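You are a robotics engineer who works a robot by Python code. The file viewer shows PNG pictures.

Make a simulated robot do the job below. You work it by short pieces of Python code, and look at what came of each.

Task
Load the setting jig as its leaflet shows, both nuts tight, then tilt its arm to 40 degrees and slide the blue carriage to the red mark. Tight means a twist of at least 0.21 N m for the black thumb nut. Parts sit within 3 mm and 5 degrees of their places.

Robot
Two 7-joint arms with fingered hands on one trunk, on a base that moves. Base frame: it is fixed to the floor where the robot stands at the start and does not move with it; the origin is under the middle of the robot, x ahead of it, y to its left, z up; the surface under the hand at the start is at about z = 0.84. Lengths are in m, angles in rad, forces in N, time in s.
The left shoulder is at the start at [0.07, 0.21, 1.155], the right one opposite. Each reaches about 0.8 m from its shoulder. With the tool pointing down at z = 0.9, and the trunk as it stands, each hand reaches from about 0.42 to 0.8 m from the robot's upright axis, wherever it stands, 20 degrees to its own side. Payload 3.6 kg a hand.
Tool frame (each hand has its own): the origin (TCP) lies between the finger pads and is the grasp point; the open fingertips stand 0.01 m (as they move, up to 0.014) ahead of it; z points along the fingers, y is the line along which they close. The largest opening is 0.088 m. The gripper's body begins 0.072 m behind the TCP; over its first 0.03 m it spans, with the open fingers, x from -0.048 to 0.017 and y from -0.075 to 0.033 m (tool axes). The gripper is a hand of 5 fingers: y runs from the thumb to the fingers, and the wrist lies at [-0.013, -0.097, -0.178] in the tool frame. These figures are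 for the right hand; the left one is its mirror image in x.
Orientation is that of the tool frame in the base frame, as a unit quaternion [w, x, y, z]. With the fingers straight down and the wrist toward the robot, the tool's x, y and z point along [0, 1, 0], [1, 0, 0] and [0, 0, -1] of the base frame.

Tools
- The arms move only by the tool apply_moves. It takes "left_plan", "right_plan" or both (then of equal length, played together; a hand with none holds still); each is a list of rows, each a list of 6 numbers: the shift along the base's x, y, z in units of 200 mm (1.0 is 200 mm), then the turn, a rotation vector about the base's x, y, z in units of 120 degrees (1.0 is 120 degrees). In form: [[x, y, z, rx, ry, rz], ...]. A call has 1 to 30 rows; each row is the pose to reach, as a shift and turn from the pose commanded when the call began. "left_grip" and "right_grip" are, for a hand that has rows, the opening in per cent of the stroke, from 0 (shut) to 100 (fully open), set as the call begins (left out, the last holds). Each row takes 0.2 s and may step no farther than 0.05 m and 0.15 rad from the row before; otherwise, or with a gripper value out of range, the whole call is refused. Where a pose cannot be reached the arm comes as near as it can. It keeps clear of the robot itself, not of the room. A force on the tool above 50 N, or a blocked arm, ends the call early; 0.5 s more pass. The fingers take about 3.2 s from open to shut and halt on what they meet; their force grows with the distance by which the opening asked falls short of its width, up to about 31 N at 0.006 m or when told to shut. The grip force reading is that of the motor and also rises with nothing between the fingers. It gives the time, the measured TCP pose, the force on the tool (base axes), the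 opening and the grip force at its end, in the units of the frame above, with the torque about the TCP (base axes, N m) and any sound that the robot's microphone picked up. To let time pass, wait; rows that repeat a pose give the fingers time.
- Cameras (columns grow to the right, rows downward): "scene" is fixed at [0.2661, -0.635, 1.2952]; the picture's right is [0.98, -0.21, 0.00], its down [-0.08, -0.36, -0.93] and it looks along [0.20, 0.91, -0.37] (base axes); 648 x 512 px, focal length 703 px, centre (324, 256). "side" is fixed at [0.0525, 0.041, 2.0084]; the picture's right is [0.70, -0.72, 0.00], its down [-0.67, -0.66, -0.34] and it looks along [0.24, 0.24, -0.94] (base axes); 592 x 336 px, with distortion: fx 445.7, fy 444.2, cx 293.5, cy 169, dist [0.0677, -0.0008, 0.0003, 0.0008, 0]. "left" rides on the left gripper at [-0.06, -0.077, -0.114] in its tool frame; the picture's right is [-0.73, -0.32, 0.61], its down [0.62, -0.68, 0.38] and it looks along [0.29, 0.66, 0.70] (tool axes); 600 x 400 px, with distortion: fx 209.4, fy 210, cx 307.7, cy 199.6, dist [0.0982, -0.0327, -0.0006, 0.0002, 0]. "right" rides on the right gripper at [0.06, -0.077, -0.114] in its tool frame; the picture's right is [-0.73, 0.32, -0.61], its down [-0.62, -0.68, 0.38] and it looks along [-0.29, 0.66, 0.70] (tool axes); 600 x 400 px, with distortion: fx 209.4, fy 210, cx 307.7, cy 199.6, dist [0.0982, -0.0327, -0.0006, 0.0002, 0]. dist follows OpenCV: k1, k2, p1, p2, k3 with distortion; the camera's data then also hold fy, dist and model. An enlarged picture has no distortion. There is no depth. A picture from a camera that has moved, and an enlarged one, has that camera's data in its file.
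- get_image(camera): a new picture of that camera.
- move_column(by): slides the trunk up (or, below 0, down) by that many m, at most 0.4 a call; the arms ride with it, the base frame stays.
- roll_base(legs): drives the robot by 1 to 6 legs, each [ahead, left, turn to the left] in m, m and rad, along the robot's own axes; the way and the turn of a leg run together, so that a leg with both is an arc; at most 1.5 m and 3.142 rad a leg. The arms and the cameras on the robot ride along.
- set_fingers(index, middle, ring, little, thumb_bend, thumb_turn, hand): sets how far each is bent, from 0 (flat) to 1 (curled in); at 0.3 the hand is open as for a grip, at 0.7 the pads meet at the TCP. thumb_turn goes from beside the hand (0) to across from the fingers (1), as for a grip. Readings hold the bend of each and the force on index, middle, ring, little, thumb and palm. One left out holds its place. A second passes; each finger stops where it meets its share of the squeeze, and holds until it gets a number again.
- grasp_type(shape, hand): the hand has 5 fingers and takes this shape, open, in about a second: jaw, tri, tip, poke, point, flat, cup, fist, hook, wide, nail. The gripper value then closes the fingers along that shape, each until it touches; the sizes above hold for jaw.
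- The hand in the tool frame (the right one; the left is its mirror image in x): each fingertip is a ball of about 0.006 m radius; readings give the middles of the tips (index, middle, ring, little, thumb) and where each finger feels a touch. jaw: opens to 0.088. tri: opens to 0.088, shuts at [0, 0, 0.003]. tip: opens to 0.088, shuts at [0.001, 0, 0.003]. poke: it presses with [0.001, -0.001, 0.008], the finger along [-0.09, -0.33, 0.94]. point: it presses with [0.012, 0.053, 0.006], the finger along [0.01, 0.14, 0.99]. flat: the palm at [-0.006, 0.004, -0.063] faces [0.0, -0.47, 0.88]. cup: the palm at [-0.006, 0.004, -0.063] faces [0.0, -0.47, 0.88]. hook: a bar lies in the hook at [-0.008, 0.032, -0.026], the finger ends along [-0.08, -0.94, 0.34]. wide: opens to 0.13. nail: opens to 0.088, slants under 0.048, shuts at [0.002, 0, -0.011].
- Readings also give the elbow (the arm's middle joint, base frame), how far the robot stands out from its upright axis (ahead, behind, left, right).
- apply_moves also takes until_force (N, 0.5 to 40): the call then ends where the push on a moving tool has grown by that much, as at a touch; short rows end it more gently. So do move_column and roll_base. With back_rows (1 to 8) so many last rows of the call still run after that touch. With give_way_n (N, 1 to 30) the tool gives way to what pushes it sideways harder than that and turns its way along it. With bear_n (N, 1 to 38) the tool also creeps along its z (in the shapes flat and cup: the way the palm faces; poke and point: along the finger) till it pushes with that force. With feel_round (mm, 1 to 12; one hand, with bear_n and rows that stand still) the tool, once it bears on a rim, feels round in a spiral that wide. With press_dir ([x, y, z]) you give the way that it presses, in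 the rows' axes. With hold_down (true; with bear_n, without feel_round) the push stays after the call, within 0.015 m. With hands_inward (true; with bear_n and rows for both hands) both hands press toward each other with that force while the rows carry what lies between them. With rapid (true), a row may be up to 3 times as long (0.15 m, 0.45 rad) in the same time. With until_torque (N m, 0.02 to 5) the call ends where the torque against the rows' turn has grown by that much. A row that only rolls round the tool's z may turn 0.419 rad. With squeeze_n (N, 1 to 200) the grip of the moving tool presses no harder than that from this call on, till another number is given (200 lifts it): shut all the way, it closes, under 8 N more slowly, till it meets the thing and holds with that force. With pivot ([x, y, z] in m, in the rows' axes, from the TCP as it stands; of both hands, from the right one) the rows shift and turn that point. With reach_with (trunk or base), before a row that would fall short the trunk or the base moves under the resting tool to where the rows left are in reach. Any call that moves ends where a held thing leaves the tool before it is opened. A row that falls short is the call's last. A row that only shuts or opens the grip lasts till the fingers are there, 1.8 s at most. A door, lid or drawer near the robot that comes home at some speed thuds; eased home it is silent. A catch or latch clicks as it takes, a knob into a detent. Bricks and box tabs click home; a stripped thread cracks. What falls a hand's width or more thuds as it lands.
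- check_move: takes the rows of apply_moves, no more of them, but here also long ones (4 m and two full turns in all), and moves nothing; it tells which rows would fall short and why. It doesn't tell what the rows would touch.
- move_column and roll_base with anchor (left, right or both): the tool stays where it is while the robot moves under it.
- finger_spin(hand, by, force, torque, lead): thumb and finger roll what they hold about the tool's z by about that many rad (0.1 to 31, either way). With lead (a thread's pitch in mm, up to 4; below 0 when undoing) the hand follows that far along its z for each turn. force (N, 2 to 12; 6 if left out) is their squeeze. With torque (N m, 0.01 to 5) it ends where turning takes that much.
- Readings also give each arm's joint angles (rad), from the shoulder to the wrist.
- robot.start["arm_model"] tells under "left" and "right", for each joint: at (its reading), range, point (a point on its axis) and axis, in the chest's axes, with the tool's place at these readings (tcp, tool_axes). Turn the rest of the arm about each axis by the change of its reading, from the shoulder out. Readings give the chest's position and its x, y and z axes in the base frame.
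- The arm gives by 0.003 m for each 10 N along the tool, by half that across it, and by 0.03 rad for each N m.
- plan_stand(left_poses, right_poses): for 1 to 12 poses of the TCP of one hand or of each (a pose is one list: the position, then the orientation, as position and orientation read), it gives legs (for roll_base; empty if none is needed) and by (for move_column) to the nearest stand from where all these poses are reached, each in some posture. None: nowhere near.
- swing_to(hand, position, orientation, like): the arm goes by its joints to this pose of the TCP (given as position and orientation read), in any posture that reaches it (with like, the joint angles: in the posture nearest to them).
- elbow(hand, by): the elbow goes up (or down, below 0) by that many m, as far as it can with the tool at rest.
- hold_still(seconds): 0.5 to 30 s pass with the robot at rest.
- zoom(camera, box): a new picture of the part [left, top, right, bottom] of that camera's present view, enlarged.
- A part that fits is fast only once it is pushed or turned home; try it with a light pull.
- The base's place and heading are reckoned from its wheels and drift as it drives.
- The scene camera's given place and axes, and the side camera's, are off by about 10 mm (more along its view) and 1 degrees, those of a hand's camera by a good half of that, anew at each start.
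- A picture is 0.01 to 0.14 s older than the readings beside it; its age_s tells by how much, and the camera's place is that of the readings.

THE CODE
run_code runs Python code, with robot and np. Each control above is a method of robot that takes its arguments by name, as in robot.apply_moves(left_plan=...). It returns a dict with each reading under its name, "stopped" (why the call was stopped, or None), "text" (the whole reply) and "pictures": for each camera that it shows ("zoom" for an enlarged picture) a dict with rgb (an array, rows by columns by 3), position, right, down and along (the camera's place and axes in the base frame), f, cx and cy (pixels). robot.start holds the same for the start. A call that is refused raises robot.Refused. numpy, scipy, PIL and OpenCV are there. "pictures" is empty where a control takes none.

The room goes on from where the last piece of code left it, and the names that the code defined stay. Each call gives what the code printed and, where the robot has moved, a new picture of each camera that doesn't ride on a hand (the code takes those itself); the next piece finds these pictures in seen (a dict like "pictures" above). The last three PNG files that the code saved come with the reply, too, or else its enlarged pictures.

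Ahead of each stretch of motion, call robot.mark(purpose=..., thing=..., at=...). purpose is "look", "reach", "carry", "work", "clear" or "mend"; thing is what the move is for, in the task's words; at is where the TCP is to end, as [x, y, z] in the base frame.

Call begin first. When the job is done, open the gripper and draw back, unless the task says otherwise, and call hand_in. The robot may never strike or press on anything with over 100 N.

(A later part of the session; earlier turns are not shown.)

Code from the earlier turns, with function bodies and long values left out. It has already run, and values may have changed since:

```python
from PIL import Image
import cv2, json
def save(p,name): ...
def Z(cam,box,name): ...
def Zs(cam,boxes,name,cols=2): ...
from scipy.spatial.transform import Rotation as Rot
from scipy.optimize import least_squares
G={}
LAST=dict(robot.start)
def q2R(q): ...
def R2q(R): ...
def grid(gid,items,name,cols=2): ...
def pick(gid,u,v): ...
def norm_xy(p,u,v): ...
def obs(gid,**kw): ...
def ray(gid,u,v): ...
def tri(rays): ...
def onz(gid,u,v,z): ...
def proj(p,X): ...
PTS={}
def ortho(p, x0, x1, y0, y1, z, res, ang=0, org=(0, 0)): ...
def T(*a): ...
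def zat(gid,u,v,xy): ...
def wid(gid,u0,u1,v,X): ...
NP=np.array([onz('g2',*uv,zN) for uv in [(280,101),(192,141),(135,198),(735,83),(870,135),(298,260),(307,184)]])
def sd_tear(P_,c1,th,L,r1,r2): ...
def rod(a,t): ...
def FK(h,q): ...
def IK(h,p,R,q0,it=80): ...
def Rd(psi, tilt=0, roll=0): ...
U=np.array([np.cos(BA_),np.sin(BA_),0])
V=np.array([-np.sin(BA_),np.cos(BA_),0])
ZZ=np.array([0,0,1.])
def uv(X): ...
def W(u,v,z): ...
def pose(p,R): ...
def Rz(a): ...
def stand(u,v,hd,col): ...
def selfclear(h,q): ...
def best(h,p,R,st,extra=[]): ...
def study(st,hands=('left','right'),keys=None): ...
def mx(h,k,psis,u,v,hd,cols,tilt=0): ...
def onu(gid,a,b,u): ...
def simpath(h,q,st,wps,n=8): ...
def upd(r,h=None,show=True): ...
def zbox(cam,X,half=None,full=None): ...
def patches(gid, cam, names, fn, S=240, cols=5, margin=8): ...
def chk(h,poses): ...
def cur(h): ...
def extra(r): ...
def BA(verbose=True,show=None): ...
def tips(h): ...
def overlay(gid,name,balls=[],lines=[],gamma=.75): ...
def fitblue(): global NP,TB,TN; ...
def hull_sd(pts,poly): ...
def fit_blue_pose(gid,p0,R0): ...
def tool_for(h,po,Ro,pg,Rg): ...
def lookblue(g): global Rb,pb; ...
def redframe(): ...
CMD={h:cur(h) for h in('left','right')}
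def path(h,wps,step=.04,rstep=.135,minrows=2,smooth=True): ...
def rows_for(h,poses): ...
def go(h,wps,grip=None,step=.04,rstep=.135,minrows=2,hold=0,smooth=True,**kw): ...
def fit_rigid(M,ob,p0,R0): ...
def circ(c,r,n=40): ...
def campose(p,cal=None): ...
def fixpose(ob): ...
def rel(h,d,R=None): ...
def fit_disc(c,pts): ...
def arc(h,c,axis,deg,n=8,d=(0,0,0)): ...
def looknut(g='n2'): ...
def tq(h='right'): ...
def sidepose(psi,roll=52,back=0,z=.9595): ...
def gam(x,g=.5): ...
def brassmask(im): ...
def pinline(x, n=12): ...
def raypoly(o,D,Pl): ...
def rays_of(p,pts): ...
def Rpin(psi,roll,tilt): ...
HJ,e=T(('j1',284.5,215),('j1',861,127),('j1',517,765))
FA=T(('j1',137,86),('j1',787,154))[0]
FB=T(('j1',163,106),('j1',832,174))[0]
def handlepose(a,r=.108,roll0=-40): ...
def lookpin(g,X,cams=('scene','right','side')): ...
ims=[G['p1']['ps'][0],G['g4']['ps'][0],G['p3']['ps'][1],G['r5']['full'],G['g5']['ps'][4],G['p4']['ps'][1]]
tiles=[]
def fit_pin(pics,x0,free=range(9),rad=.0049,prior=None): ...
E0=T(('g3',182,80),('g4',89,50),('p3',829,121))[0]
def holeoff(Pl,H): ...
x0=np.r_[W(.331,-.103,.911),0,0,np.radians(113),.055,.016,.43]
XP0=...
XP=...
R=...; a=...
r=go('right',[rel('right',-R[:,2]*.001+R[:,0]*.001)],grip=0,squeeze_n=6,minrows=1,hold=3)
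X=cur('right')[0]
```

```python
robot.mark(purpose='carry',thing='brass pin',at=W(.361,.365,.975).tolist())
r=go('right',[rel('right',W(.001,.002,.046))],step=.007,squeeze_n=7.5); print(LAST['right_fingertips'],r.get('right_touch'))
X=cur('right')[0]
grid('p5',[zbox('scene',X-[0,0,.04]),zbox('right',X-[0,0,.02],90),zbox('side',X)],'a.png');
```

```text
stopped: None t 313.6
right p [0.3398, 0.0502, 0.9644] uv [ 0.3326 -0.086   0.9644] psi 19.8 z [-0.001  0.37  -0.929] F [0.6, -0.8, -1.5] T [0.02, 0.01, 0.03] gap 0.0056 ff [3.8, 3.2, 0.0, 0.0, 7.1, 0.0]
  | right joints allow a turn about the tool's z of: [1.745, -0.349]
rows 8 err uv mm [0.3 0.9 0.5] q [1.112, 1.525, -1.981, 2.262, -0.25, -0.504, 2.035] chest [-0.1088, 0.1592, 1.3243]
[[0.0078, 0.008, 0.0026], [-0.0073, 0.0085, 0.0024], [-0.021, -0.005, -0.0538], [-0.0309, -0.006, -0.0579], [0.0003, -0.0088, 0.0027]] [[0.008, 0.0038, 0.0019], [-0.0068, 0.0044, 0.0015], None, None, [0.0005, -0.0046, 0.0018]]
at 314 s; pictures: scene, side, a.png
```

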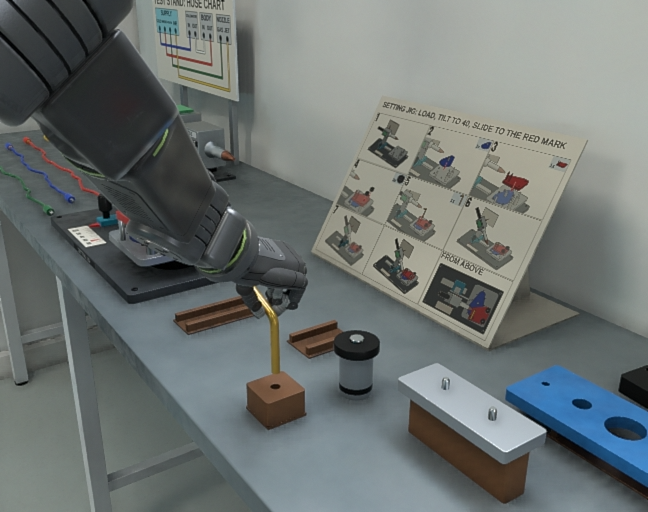

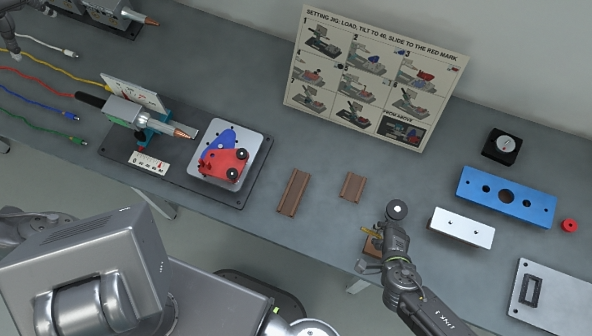

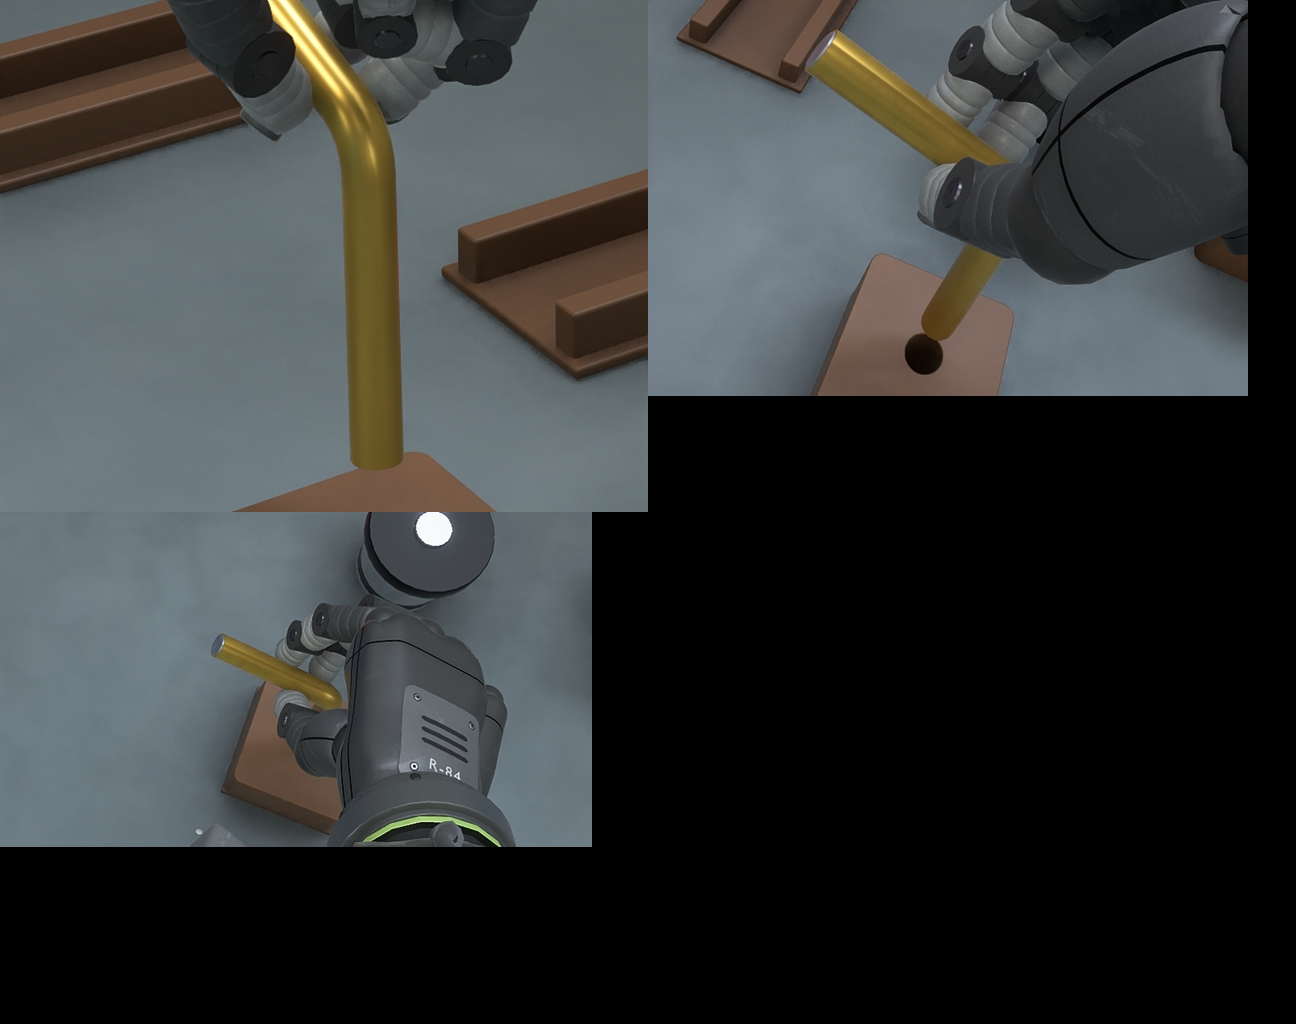

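```python
ft,e=T(('p5',377,457),('p5',937,324)); print(uv(ft),e)
en=T(('p5',821,50),('p5',218,645))[0]; print(uv(en)); d=en-ft; az=np.degrees(np.arctan2(d[1],d[0])); print(az)
FM=(FA+FB)/2; d=FM-HJ; azf=np.degrees(np.arctan2(d[1],d[0]))%360; print('fork az',azf)
p,R=cur('right'); D=Rz(np.radians(azf-az-1))@rod(U,np.radians(3.5))
Rf=D@R; pf=HJ+D@(p-ft); print(uv(pf))
Rm=Rz(np.radians(35))@R
wps=[(p+W(.005,.05,.05),Rz(np.radians(15))@R),(pf+W(0,-.12,.04),Rz(np.radians(-6))@Rf),(pf+W(0,-.04,.034),Rf),(pf+W(0,-.008,.014),Rf)]
t=robot.check_move(right_plan=rows_for('right',wps+[(pf-[0,0,.046],Rf)]))['text']; print(t)
if 'every row' in t:
    r=go('right',wps,step=.03,rstep=.11,hold=2); print(LAST['right_fingertips'],r.get('right_touch'))
    grid('p6',[zbox('scene',HJ+W(-.015,0,.048),60),zbox('right',HJ+W(-.01,0,.04),100),zbox('side',HJ+W(-.01,0,.04)),zbox('left',HJ+W(-.01,0,.04))],None); overlay('p6','a.png',[(HJ,.0005)])
```

```text
[ 0.3325 -0.1023  0.89  ] [np.float64(0.56), np.float64(0.56)]
[ 0.3306 -0.0492  0.9774]
114.97531425424359
fork az 204.34968139702232
[0.3627 0.3652 1.0227]
every row is in reach
right fingertips at the last pose, as now bent (base frame): [[0.182, 0.483, 0.979], [0.194, 0.489, 0.973], [0.234, 0.48, 1.017], [0.245, 0.483, 1.018], [0.194, 0.469, 0.974]]
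stopped: None t 318.8
right p [0.1949, 0.4709, 1.0374] uv [0.3628 0.3579 1.0374] psi 107.6 z [-0.42  -0.01  -0.907] F [0.2, -0.2, -0.1] T [0.03, -0.01, 0.0] gap 0.005 ff [4.2, 3.1, 0.1, 0.0, 7.4, 0.0]
  | right joints allow a turn about the tool's z of: [0.873, -0.698]
rows 21 err uv mm [0.1 0.7 0.7] q [1.363, 0.126, -1.751, 1.386, 2.14, -0.71, -0.485] chest [-0.1091, 0.1616, 1.3239]
[[0.0069, 0.0077, 0.004], [-0.0079, 0.0091, 0.0033], [-0.0207, -0.0039, -0.0543], [-0.031, -0.0044, -0.0586], [-0.0008, -0.0099, 0.0018]] [[0.007, 0.0044, 0.0027], [-0.0073, 0.0043, 0.0015], None, None, [-0.0011, -0.0044, 0.0018]]
at 319 s; pictures: scene, side, a.png
```

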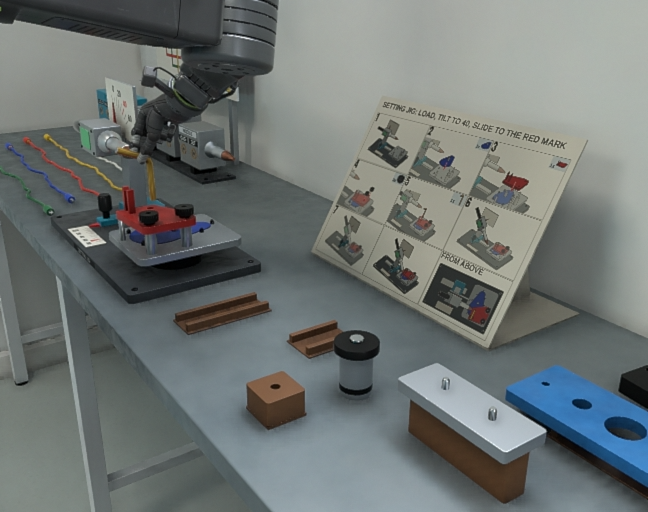

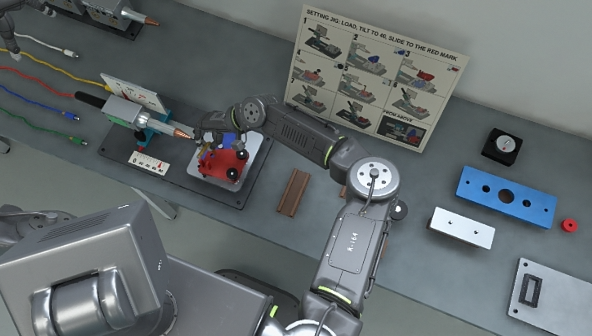

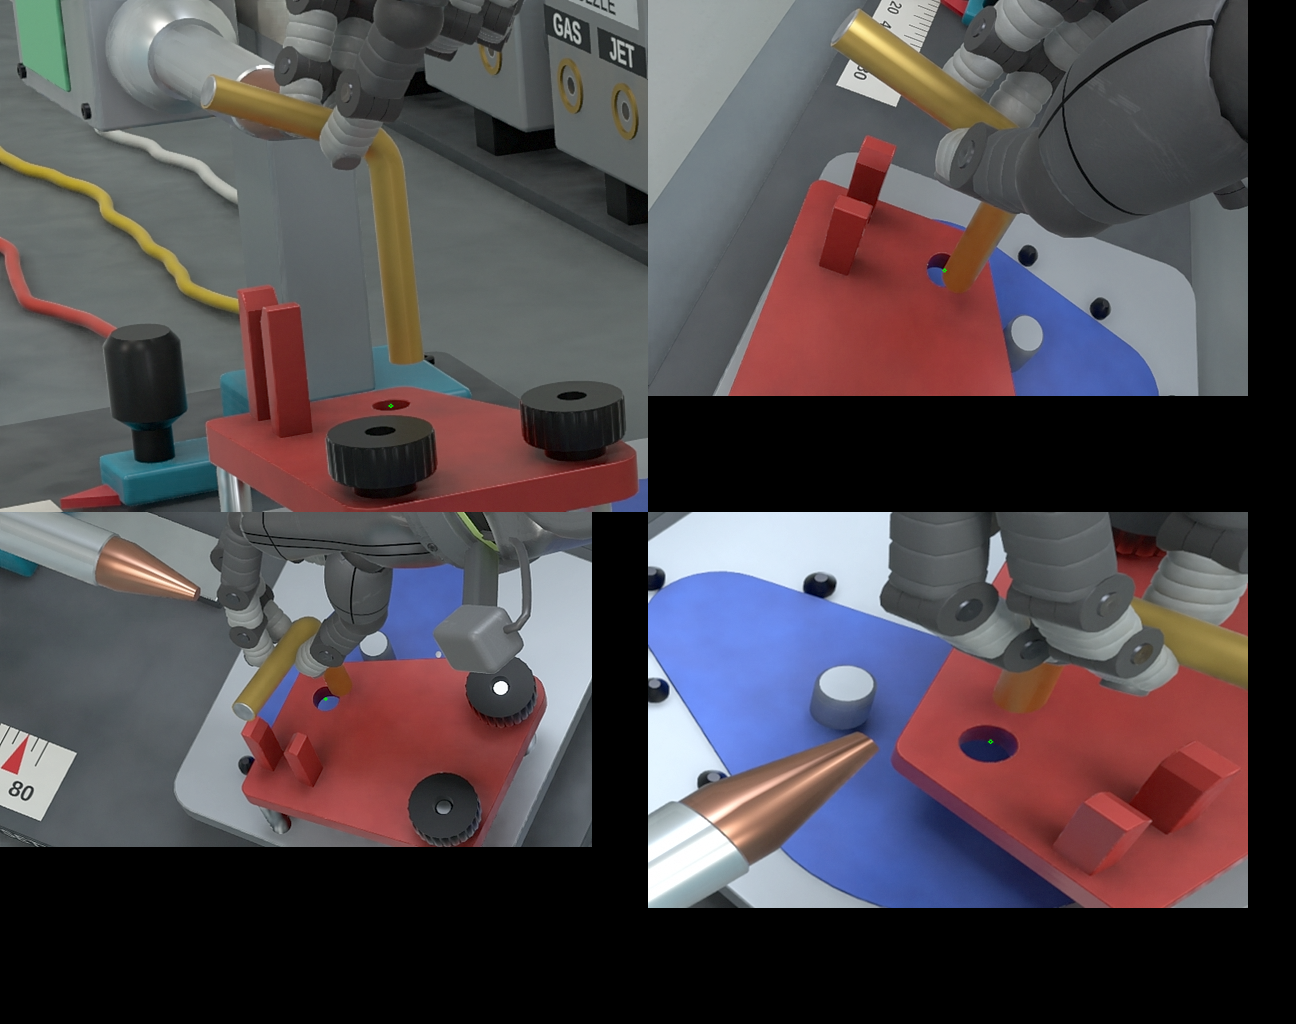

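```python
PTS['HJ']=HJ; fixpose([('HJ','p6',941.5,270)]); fixpose([('HJ','p6',988,744)])
ft,e=T(('p6',405.5,358),('p6',959,277),('p6',340,684),('p6',1020,697)); print(uv(ft-HJ)*1000,e)
en,e=T(('p6',208,91),('p6',845,26),('p6',244,712)); print(uv(en-HJ)*1000,e)
def linedir(ft,pts):
    N=[]
    for a in pts:
        o,d=ray(*a); n=np.cross(ft-o,d); N.append(n/np.linalg.norm(n))
    s=np.linalg.svd(np.array(N))[2][-1]; return s*np.sign(s[2])
sh=linedir(ft,[('p6',388.5,190),('p6',995,212),('p6',1030,668)]); print('shaft',uv(sh))
def pinframe(ft,sh,en):
    x=en-ft; x-=sh*(x@sh); print('reach',np.linalg.norm(x),'height',(en-ft)@sh); x/=np.linalg.norm(x); return np.c_[x,np.cross(sh,x),sh]
Ro=pinframe(ft,sh,en); print(Rot.from_matrix(Ro).as_euler('ZYX',degrees=True))
pf,Rf=tool_for('right',ft,Ro,HJ,Rz(np.radians(azf))); print(uv(pf),uv(Rf[:,2]))
```

```text
fix [0.7586 0.2543 0.0533]
fix [ 0.2312 -0.8364  0.0859]
[ 3.2683 -8.3547 16.525 ] [np.float64(0.32), np.float64(0.57), np.float64(0.25), np.float64(0.48)]
[-47.4451  -7.4613 104.0839] [np.float64(0.19), np.float64(0.61), np.float64(0.48)]
shaft [-0.0031  0.0443  0.999 ]
reach 0.050531425705327024 height 0.08766862228258042
[-153.708     0.0263    2.5447]
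[0.3597 0.3635 1.0209] [-0.3869  0.2078 -0.8984]
at 319 s; pictures: none, as the robot has not moved
```

```python
r=go('right',[(pf+[0,0,.009],Rf),(pf+[0,0,.003],Rf)],step=.005,hold=3); print(uv(cur('right')[0]-pf)*1000)
def lookhole(g):
    grid(g,[zbox('scene',HJ+W(-.015,0,.035),60),zbox('right',HJ+W(-.01,0,.02),80),zbox('side',HJ+W(-.01,0,.03)),zbox('left',HJ+W(-.015,0,.03))],None); overlay(g,'a.png',[(HJ,.0003)])
lookhole('p7')
```

```text
stopped: None t 320.5
right p [0.1901, 0.4758, 1.0239] uv [0.3603 0.3643 1.0239] psi 105.6 z [-0.434  0.041 -0.9  ] F [-0.4, -0.2, -1.0] T [0.01, 0.0, 0.01] gap 0.005 ff [4.3, 3.0, 0.0, 0.0, 7.4, 0.1]
  | right joints allow a turn about the tool's z of: [0.698, -0.873]
rows 8 err uv mm [ 0.6  0.8 -0. ] q [1.316, 0.133, -1.751, 1.396, 2.117, -0.644, -0.49] chest [-0.1092, 0.1616, 1.3239]
[0.5796 0.7834 2.9875]
at 321 s; pictures: scene, side, a.png
```

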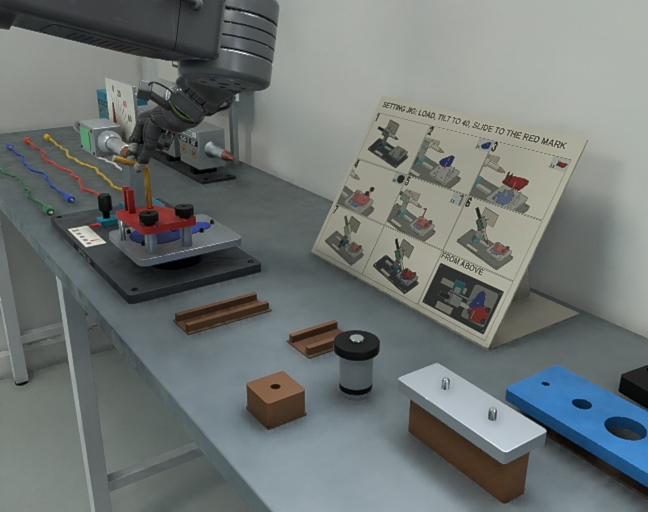

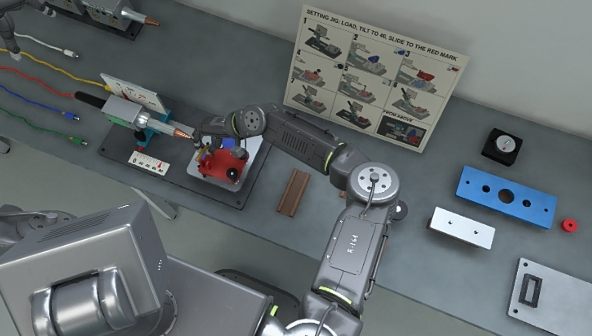

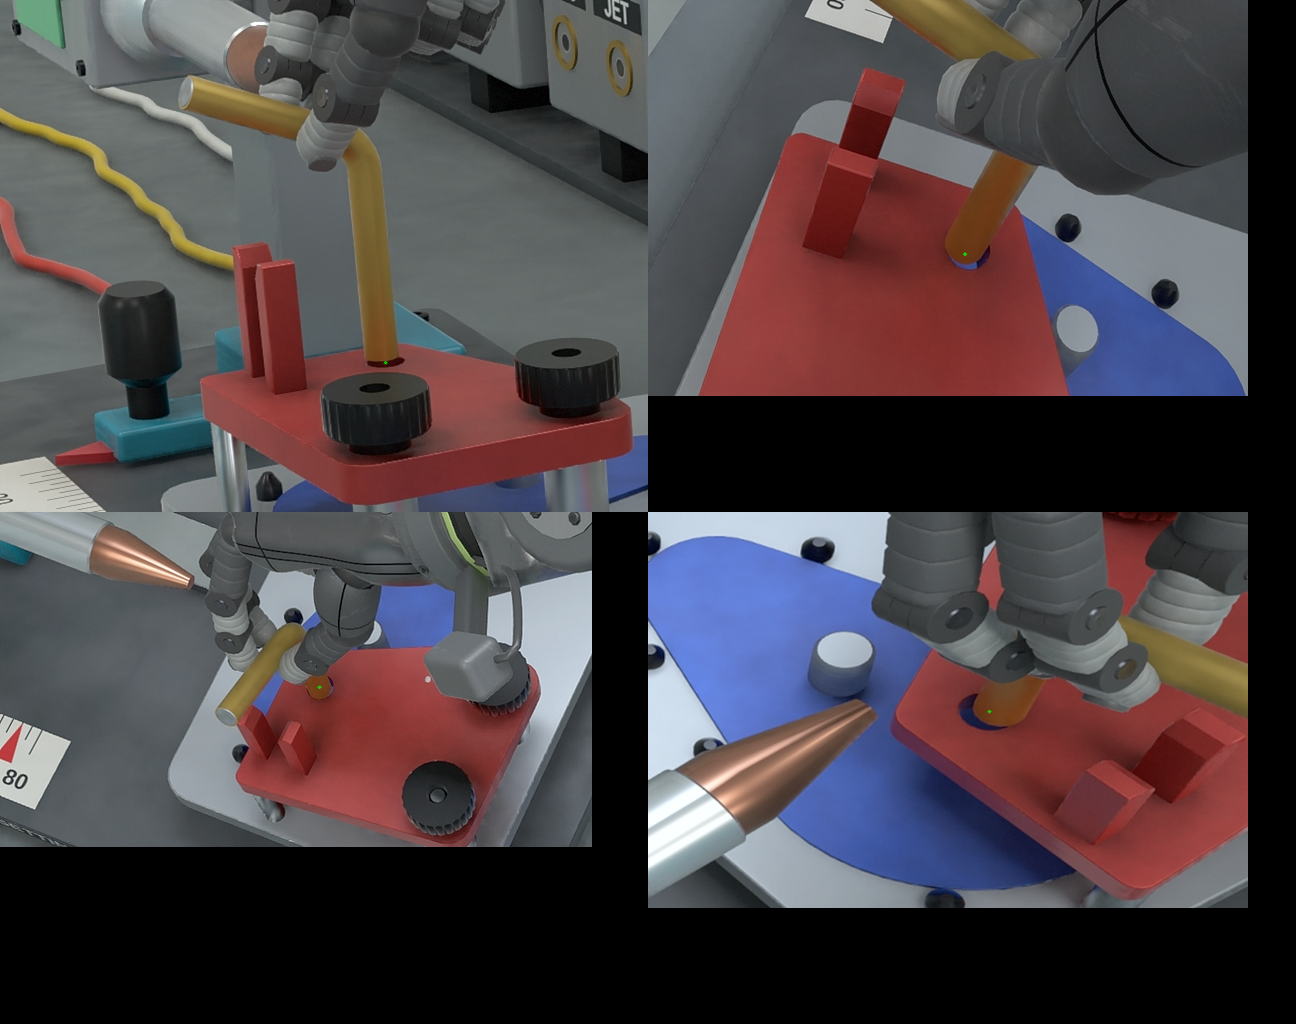

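```python
grid('p8',[zbox('right',HJ),zbox('scene',HJ)],None)
fixpose([('HJ','p7',969,249)])
ft,e=T(('p7',381,355.5),('p7',965,244),('p7',1002,711)); print(uv(ft-HJ)*1000,e)
overlay('p8','a.png',[],[circ(HJ,.00565),circ(ft,.005)])
im=np.array(Image.open('a.png')); raw=gam(G['p8']['im'],.75)
save(cv2.resize(np.vstack([np.hstack([x[140:260,240:380],x[200:320,900:1040]]) for x in(im,raw)]),None,fx=4,fy=4,interpolation=cv2.INTER_CUBIC),'a.png')
```

```text
fix [-0.7464 -1.2803 -0.2011]
[-1.7071 -0.7008  2.7221] [np.float64(0.34), np.float64(0.3), np.float64(0.33)]
at 321 s; pictures: a.png
```

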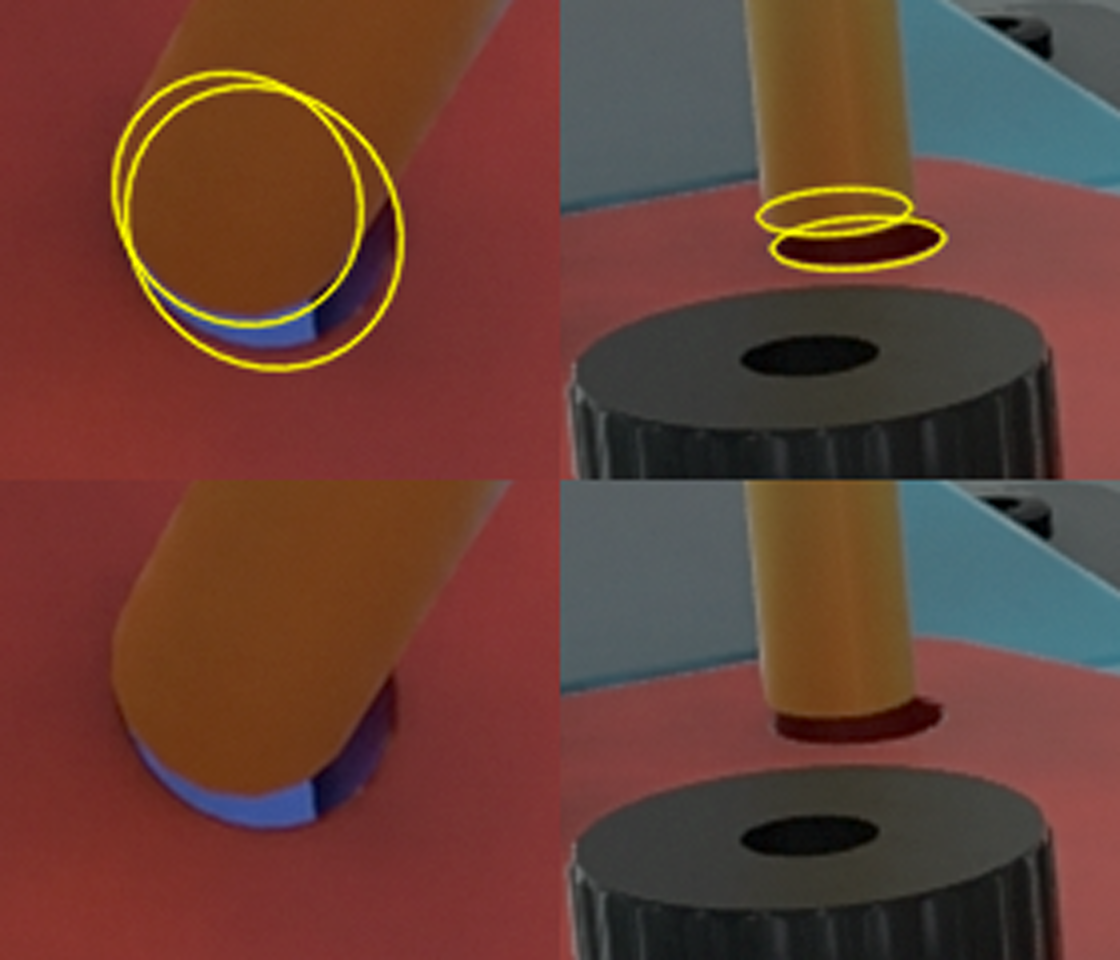

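```python
d=W(.0015,.0006,0)
r=go('right',[rel('right',d+[0,0,-.001]),rel('right',d+[0,0,-.016])],step=.0017,until_force=2.5); print(uv(cur('right')[0]-pf)*1000,LAST['right_fingertips'])
lookhole('p7')
```

```text
stopped: None t 323.3
right p [0.1909, 0.4755, 1.0089] uv [0.3609 0.3637 1.0089] psi 105.6 z [-0.434  0.041 -0.9  ] F [0.4, 0.1, -0.5] T [0.02, 0.0, 0.0] gap 0.0049 ff [3.8, 2.9, 0.1, 0.0, 7.1, 0.1]
  | right joints allow a turn about the tool's z of: [0.698, -0.873]
rows 11 err uv mm [-0.5 -0.7  1. ] q [1.276, 0.124, -1.745, 1.363, 2.108, -0.648, -0.524] chest [-0.1092, 0.1616, 1.3239]
[  1.1998   0.1957 -12.0125] [[0.0069, 0.0077, 0.004], [-0.0079, 0.0091, 0.0033], [-0.0207, -0.0039, -0.0543], [-0.031, -0.0044, -0.0586], [-0.0008, -0.0099, 0.0018]]
at 324 s; pictures: scene, side, a.png
```

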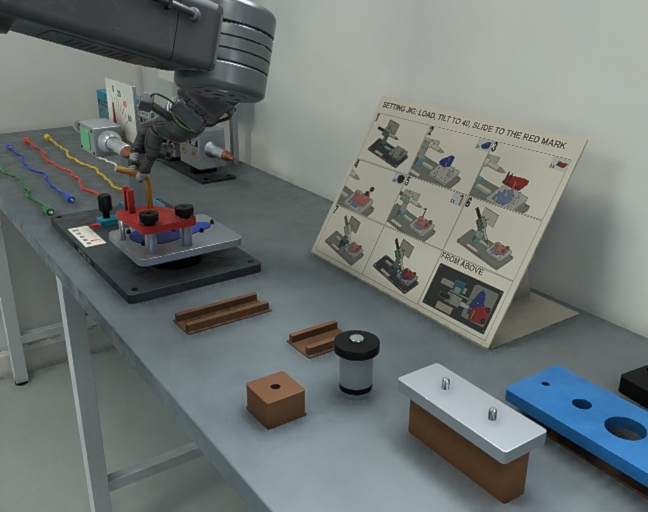

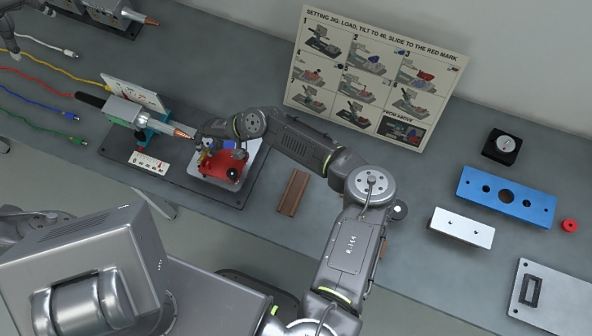

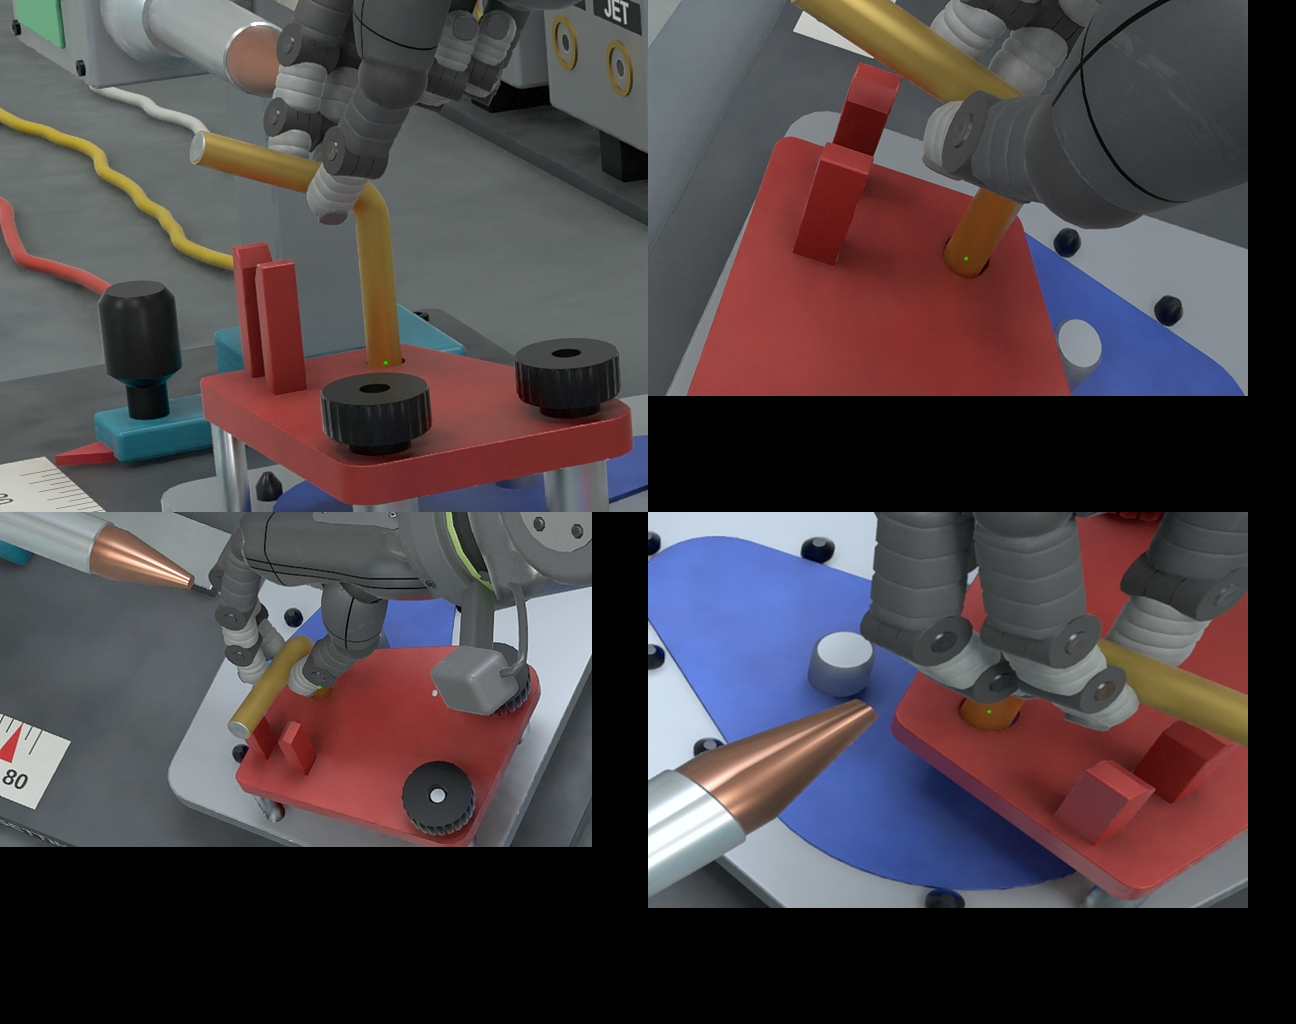

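```python
en,e=T(('p7',198,148),('p7',238,729)); d=en-HJ; az=np.degrees(np.arctan2(d[1],d[0]))%360; print(uv(d)*1000,e,az,azf)
da=float(np.clip(azf-az,-4,4))
w=arc('right',HJ,ZZ,da,n=1,d=(0,0,-.012)); w.append((w[0][0]+[0,0,-.0235],w[0][1]))
r=go('right',w,step=.003,until_force=2.5); print(uv(cur('right')[0]-pf)*1000,LAST['right_fingertips'],r.get('right_touch'))
grid('p9',[zbox('scene',HJ+W(-.015,0,0),60),zbox('right',HJ+W(-.02,0,.025),80),zbox('side',HJ+W(-.01,0,.01)),zbox('left',HJ+W(-.015,0,.0))],None); overlay('p9','a.png',[],[circ([*HJ[:2],.902],.005)])
```

```text
[-50.3877  -2.6573  74.1639] [np.float64(0.02), np.float64(0.02)] 205.9187660168994 204.34968139702232
stopped: stopped in row 13 (right hand): the force on the tool changed by as much as was asked; the commanded pose now lies on the row's line, as far along as the tool got t 327.1
right p [0.1914, 0.4756, 0.9752] uv [0.3614 0.3636 0.9752] psi 104.5 z [-0.433  0.049 -0.9  ] F [0.0, 0.6, 1.9] T [0.0, 0.0, -0.02] gap 0.0051 ff [4.3, 3.6, 0.0, 0.0, 7.0, 0.0]
  | right joints allow a turn about the tool's z of: [0.349, -0.873]
  | stopped in row 13 (right hand): the force on the tool changed by as much as was asked; the commanded pose now lies on the row's line, as far along as the tool got
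rows 13 err uv mm [ 0.2 -0.9  2.4] q [1.21, 0.108, -1.761, 1.299, 2.11, -0.616, -0.585] chest [-0.1077, 0.1623, 1.3242]
[  1.6993   0.0933 -45.7125] [[0.0069, 0.0077, 0.004], [-0.0079, 0.0091, 0.0033], [-0.0207, -0.0039, -0.0543], [-0.031, -0.0044, -0.0586], [-0.0001, -0.009, 0.0017]] [[0.0069, 0.0048, 0.0015], [-0.0076, 0.005, 0.0012], None, None, [0.0003, -0.005, 0.0018]]
at 327 s; pictures: scene, side, a.png
```

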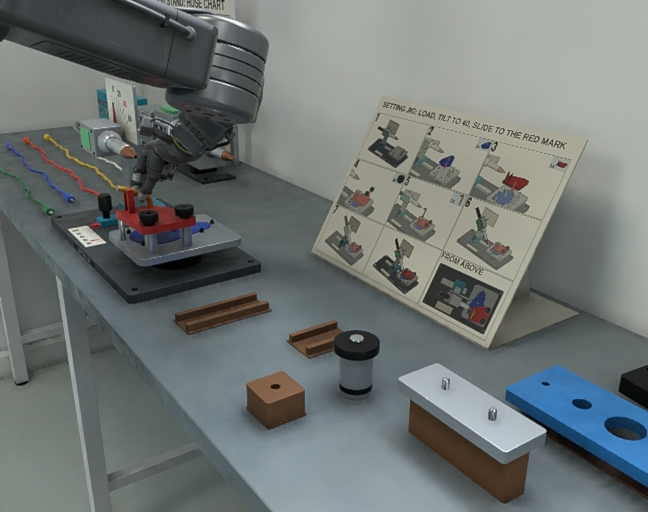

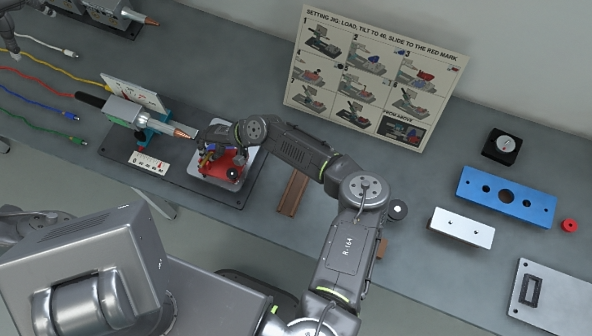

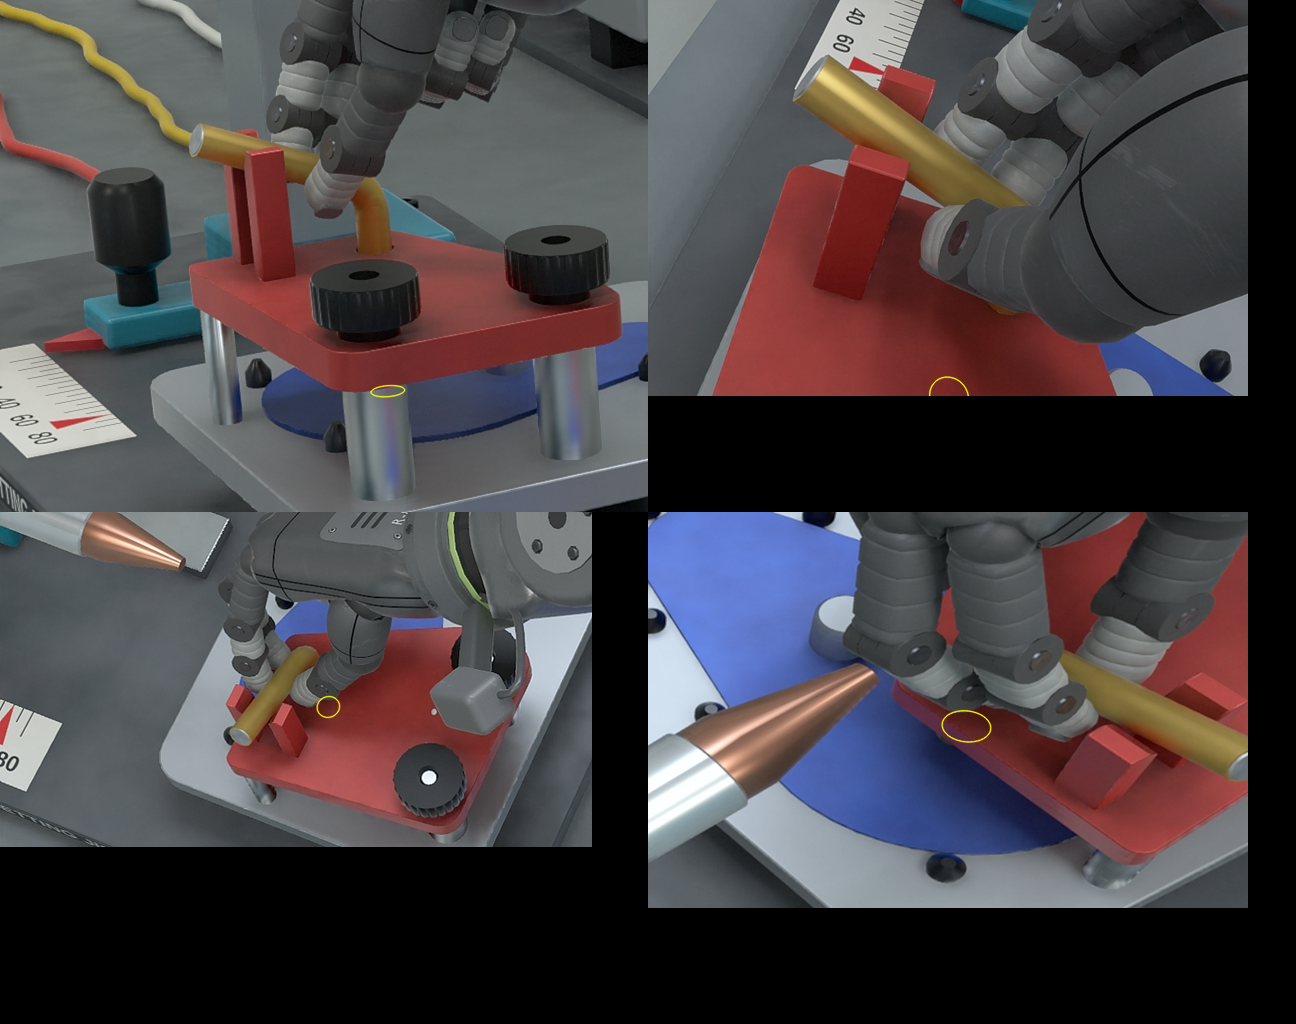

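```python
pk=W(.42,.17,1.12)
robot.mark(purpose='clear',thing='brass pin',at=pk.tolist())
r=upd(robot.apply_moves(right_plan=[[0]*6],right_grip=23),'right'); print(LAST['right_fingertips'])
p,R=CMD['right']
r=go('right',[(p+W(.008,-.001,.022),R),(p+W(.025,-.035,.06),R),(pk,Rd(100))],step=.028)
grid('p9',[zbox('scene',HJ+W(-.015,0,0),60),zbox('right',HJ+W(-.01,0,.0)),zbox('side',HJ+W(-.01,0,.01)),zbox('left',HJ+W(-.015,0,.0))],None); overlay('p9','a.png',[],[circ([*HJ[:2],.902],.005)])
```

```text
stopped: None t 328.5
right p [0.1915, 0.476, 0.9756] uv [0.3616 0.364  0.9756] psi 104.5 z [-0.433  0.049 -0.9  ] F [-0.4, 0.6, 0.4] T [-0.01, -0.03, 0.0] gap 0.0186 ff [0.0, 0.0, 0.0, 0.1, 0.0, 0.1]
[[0.0077, 0.016, 0.0039], [-0.0073, 0.0164, 0.0027], [-0.0211, -0.0068, -0.0492], [-0.0308, -0.0057, -0.0539], [-0.0001, -0.0151, 0.0037]]
stopped: None t 331.3
right p [0.3197, 0.3201, 1.1215] uv [0.4191 0.1705 1.1215] psi 100.0 z [-0.003  0.006 -1.   ] F [-0.1, 0.1, -0.9] T [-0.02, -0.01, 0.01] gap 0.0187 ff [0.0, 0.0, 0.1, 0.1, 0.0, 0.0]
  | right joints allow a turn about the tool's z of: [0.175, -1.396]
rows 11 err uv mm [-0.9  0.5  1.5] q [1.808, 0.644, -1.939, 1.927, 1.792, -0.651, -0.183] chest [-0.1072, 0.1616, 1.3215]
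at 331 s; pictures: scene, side, a.png
```

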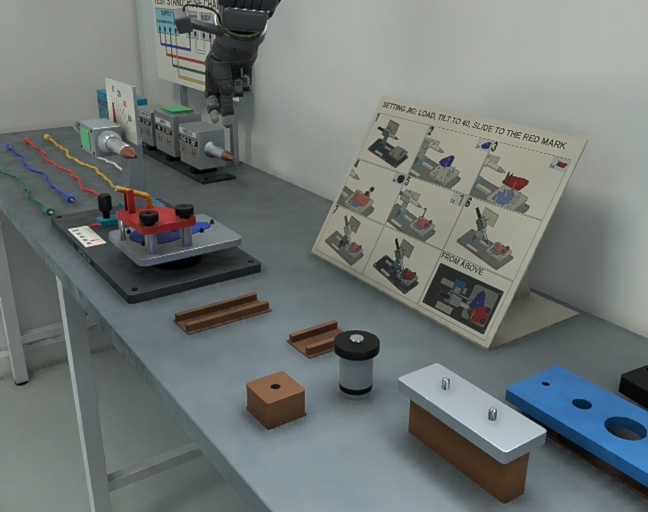

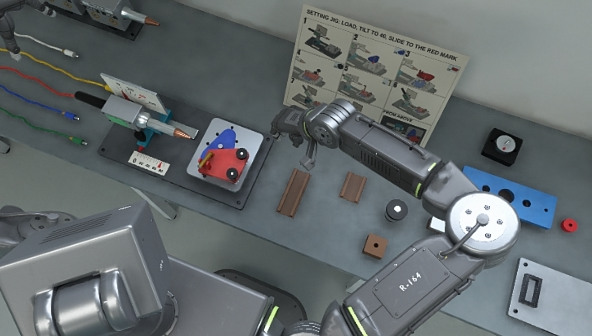

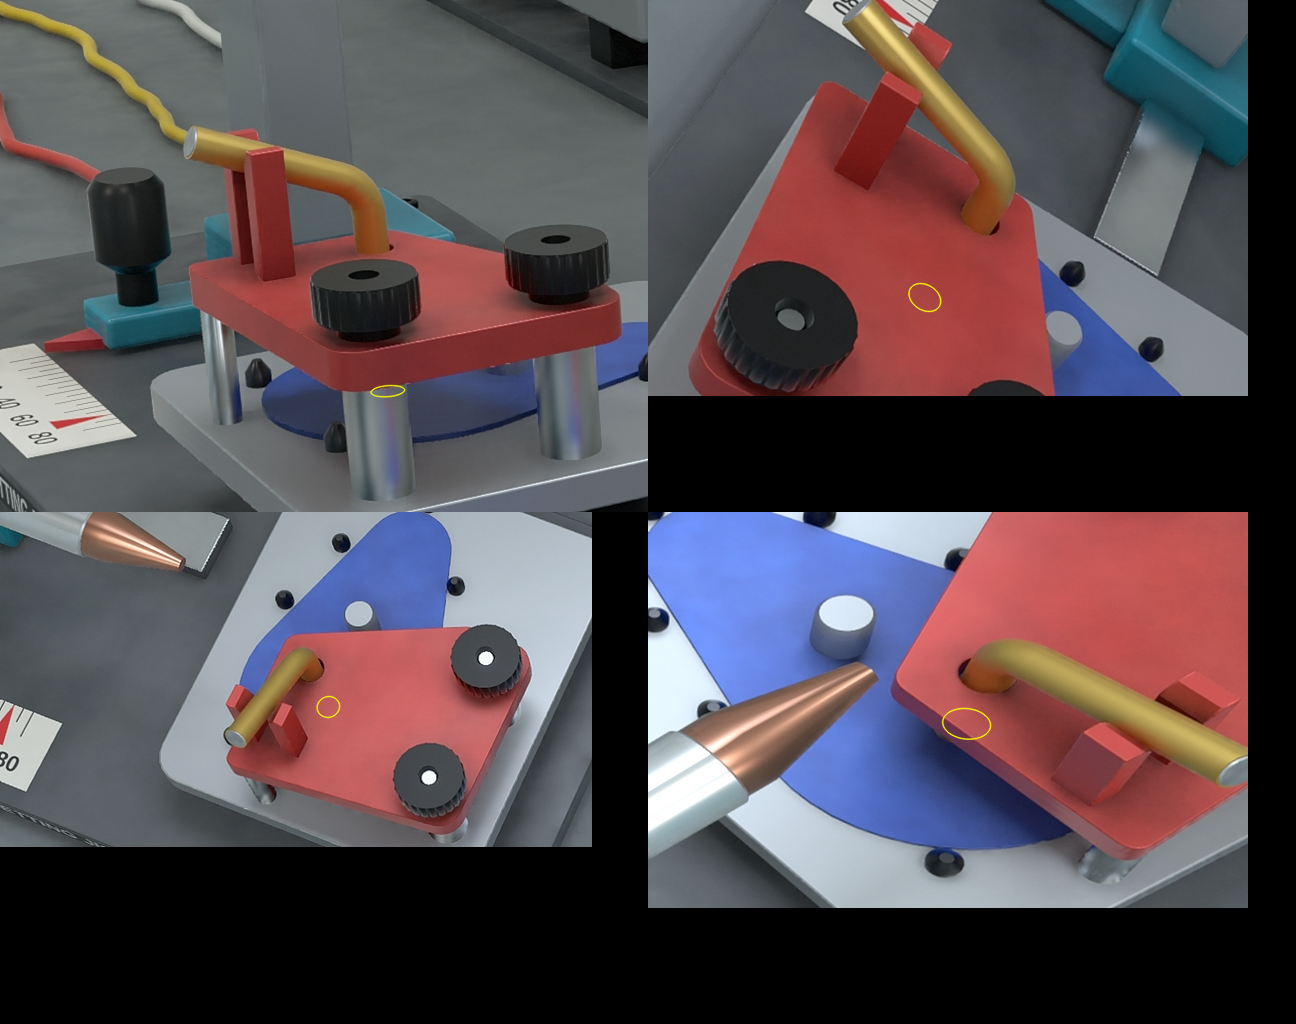

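```python
en,e=T(('p9',192,143),('p9',856,13),('p9',235,738),('p9',1232,770)); print(uv(en-HJ)*1000,e)
def avgzoom(cam,box,n=6):
    ps=[robot.zoom(camera=cam,box=[int(round(v)) for v in box])['pictures']['zoom'] for i in range(n)]
    p=dict(ps[0],cam=cam,off=(0,0)); p['rgb']=np.mean([q['rgb'] for q in ps],0); return p
F0=np.r_[HJ[:2],.902]; tiles=[]
for cam,X,hw in[('left',F0,70),('scene',F0,50),('scene',HJ+[0,0,.012],50),('right',HJ+[0,0,.012],60)]:
    p=avgzoom(cam,zbox(cam,X)[1]); c=proj(p,X)[0]; k=500/(2*hw); M=np.float32([[k,0,-k*(c[0]-hw)],[0,k,-k*(c[1]-hw)]])
    im=cv2.warpAffine(gam(p['rgb'],.55),M,(500,500),flags=cv2.INTER_CUBIC)
    for L in [circ(F0,.005),circ(HJ,.0056),np.array([F0,HJ+[0,0,.02]])]+[circ(q,.001) for q in NP]:
        cv2.polylines(im,[((proj(p,L)-c+hw)*k).astype(np.int32)],False,(255,255,0),1,cv2.LINE_AA)
    tiles.append(im)
save(np.vstack([np.hstack(tiles[:2]),np.hstack(tiles[2:])]),'a.png')
```

```text
[-50.9622   2.4167  40.0896] [np.float64(0.71), np.float64(0.8), np.float64(0.4), np.float64(0.81)]
at 331 s; pictures: a.png
```

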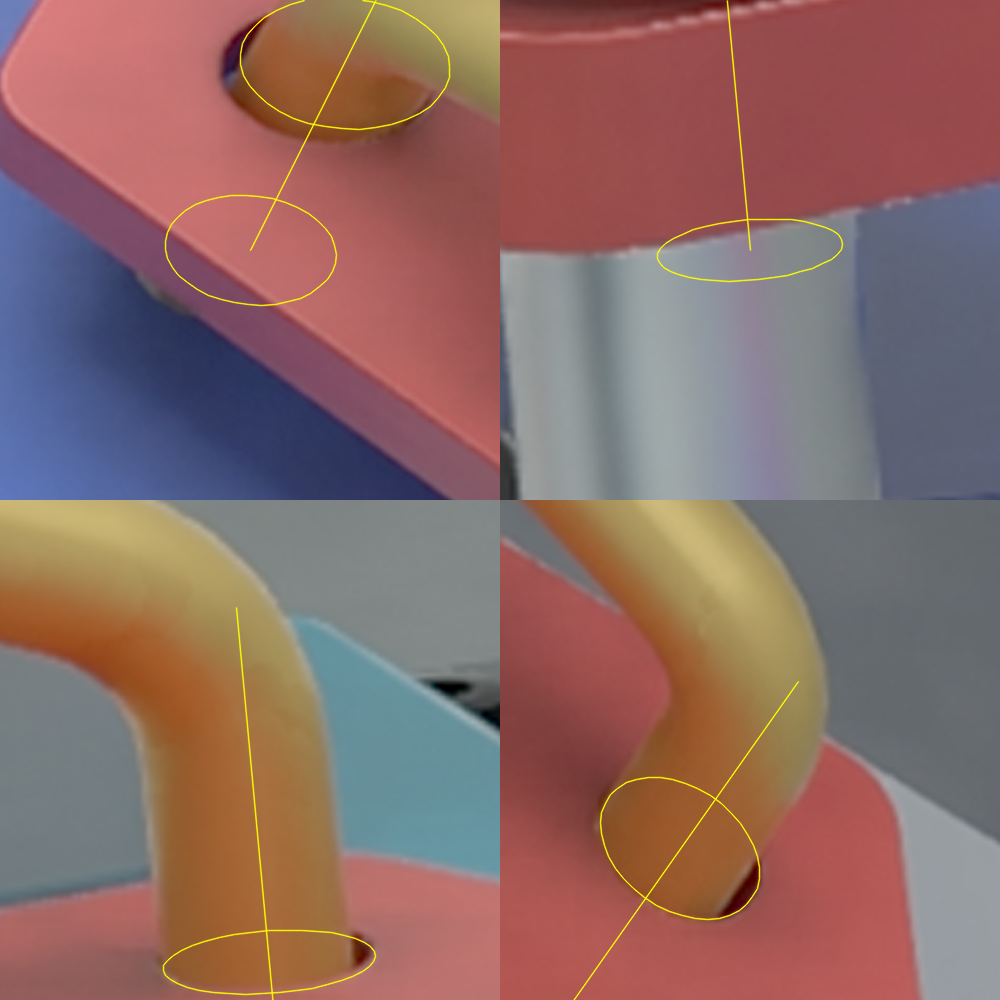

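```python
en,e=T(('p9',192,143),('p9',235,738)); print(uv(en-HJ)*1000,e)
tiles=[]; ps=[]
for i,(cam,hw) in enumerate([('side',75),('right',130),('left',190),('scene',120)]):
    X=HJ+W(-.028,0,.028); p=avgzoom(cam,zbox(cam,X)[1],4); c=np.round(proj(p,X)[0]); k=600/(2*hw)
    M=np.float32([[k,0,-k*(c[0]-hw)+(k-1)/2],[0,k,-k*(c[1]-hw)+(k-1)/2]])
    p['rgb']=cv2.warpAffine(gam(p['rgb'],.8),M,(600,600),flags=cv2.INTER_CUBIC); p['f']*=k; p['cx']=(p['cx']-(c[0]-hw))*k; p['cy']=(p['cy']-(c[1]-hw))*k; p['off']=((i%2)*600,(i//2)*600); ps.append(p)
G['q1']=dict(ps=ps,im=np.vstack([np.hstack([p['rgb'] for p in ps[:2]]),np.hstack([p['rgb'] for p in ps[2:]])])); save(G['q1']['im'],'a.png')
```

```text
[-51.1993   1.6627  41.0179] [np.float64(0.14), np.float64(0.14)]
at 331 s; pictures: a.png
```

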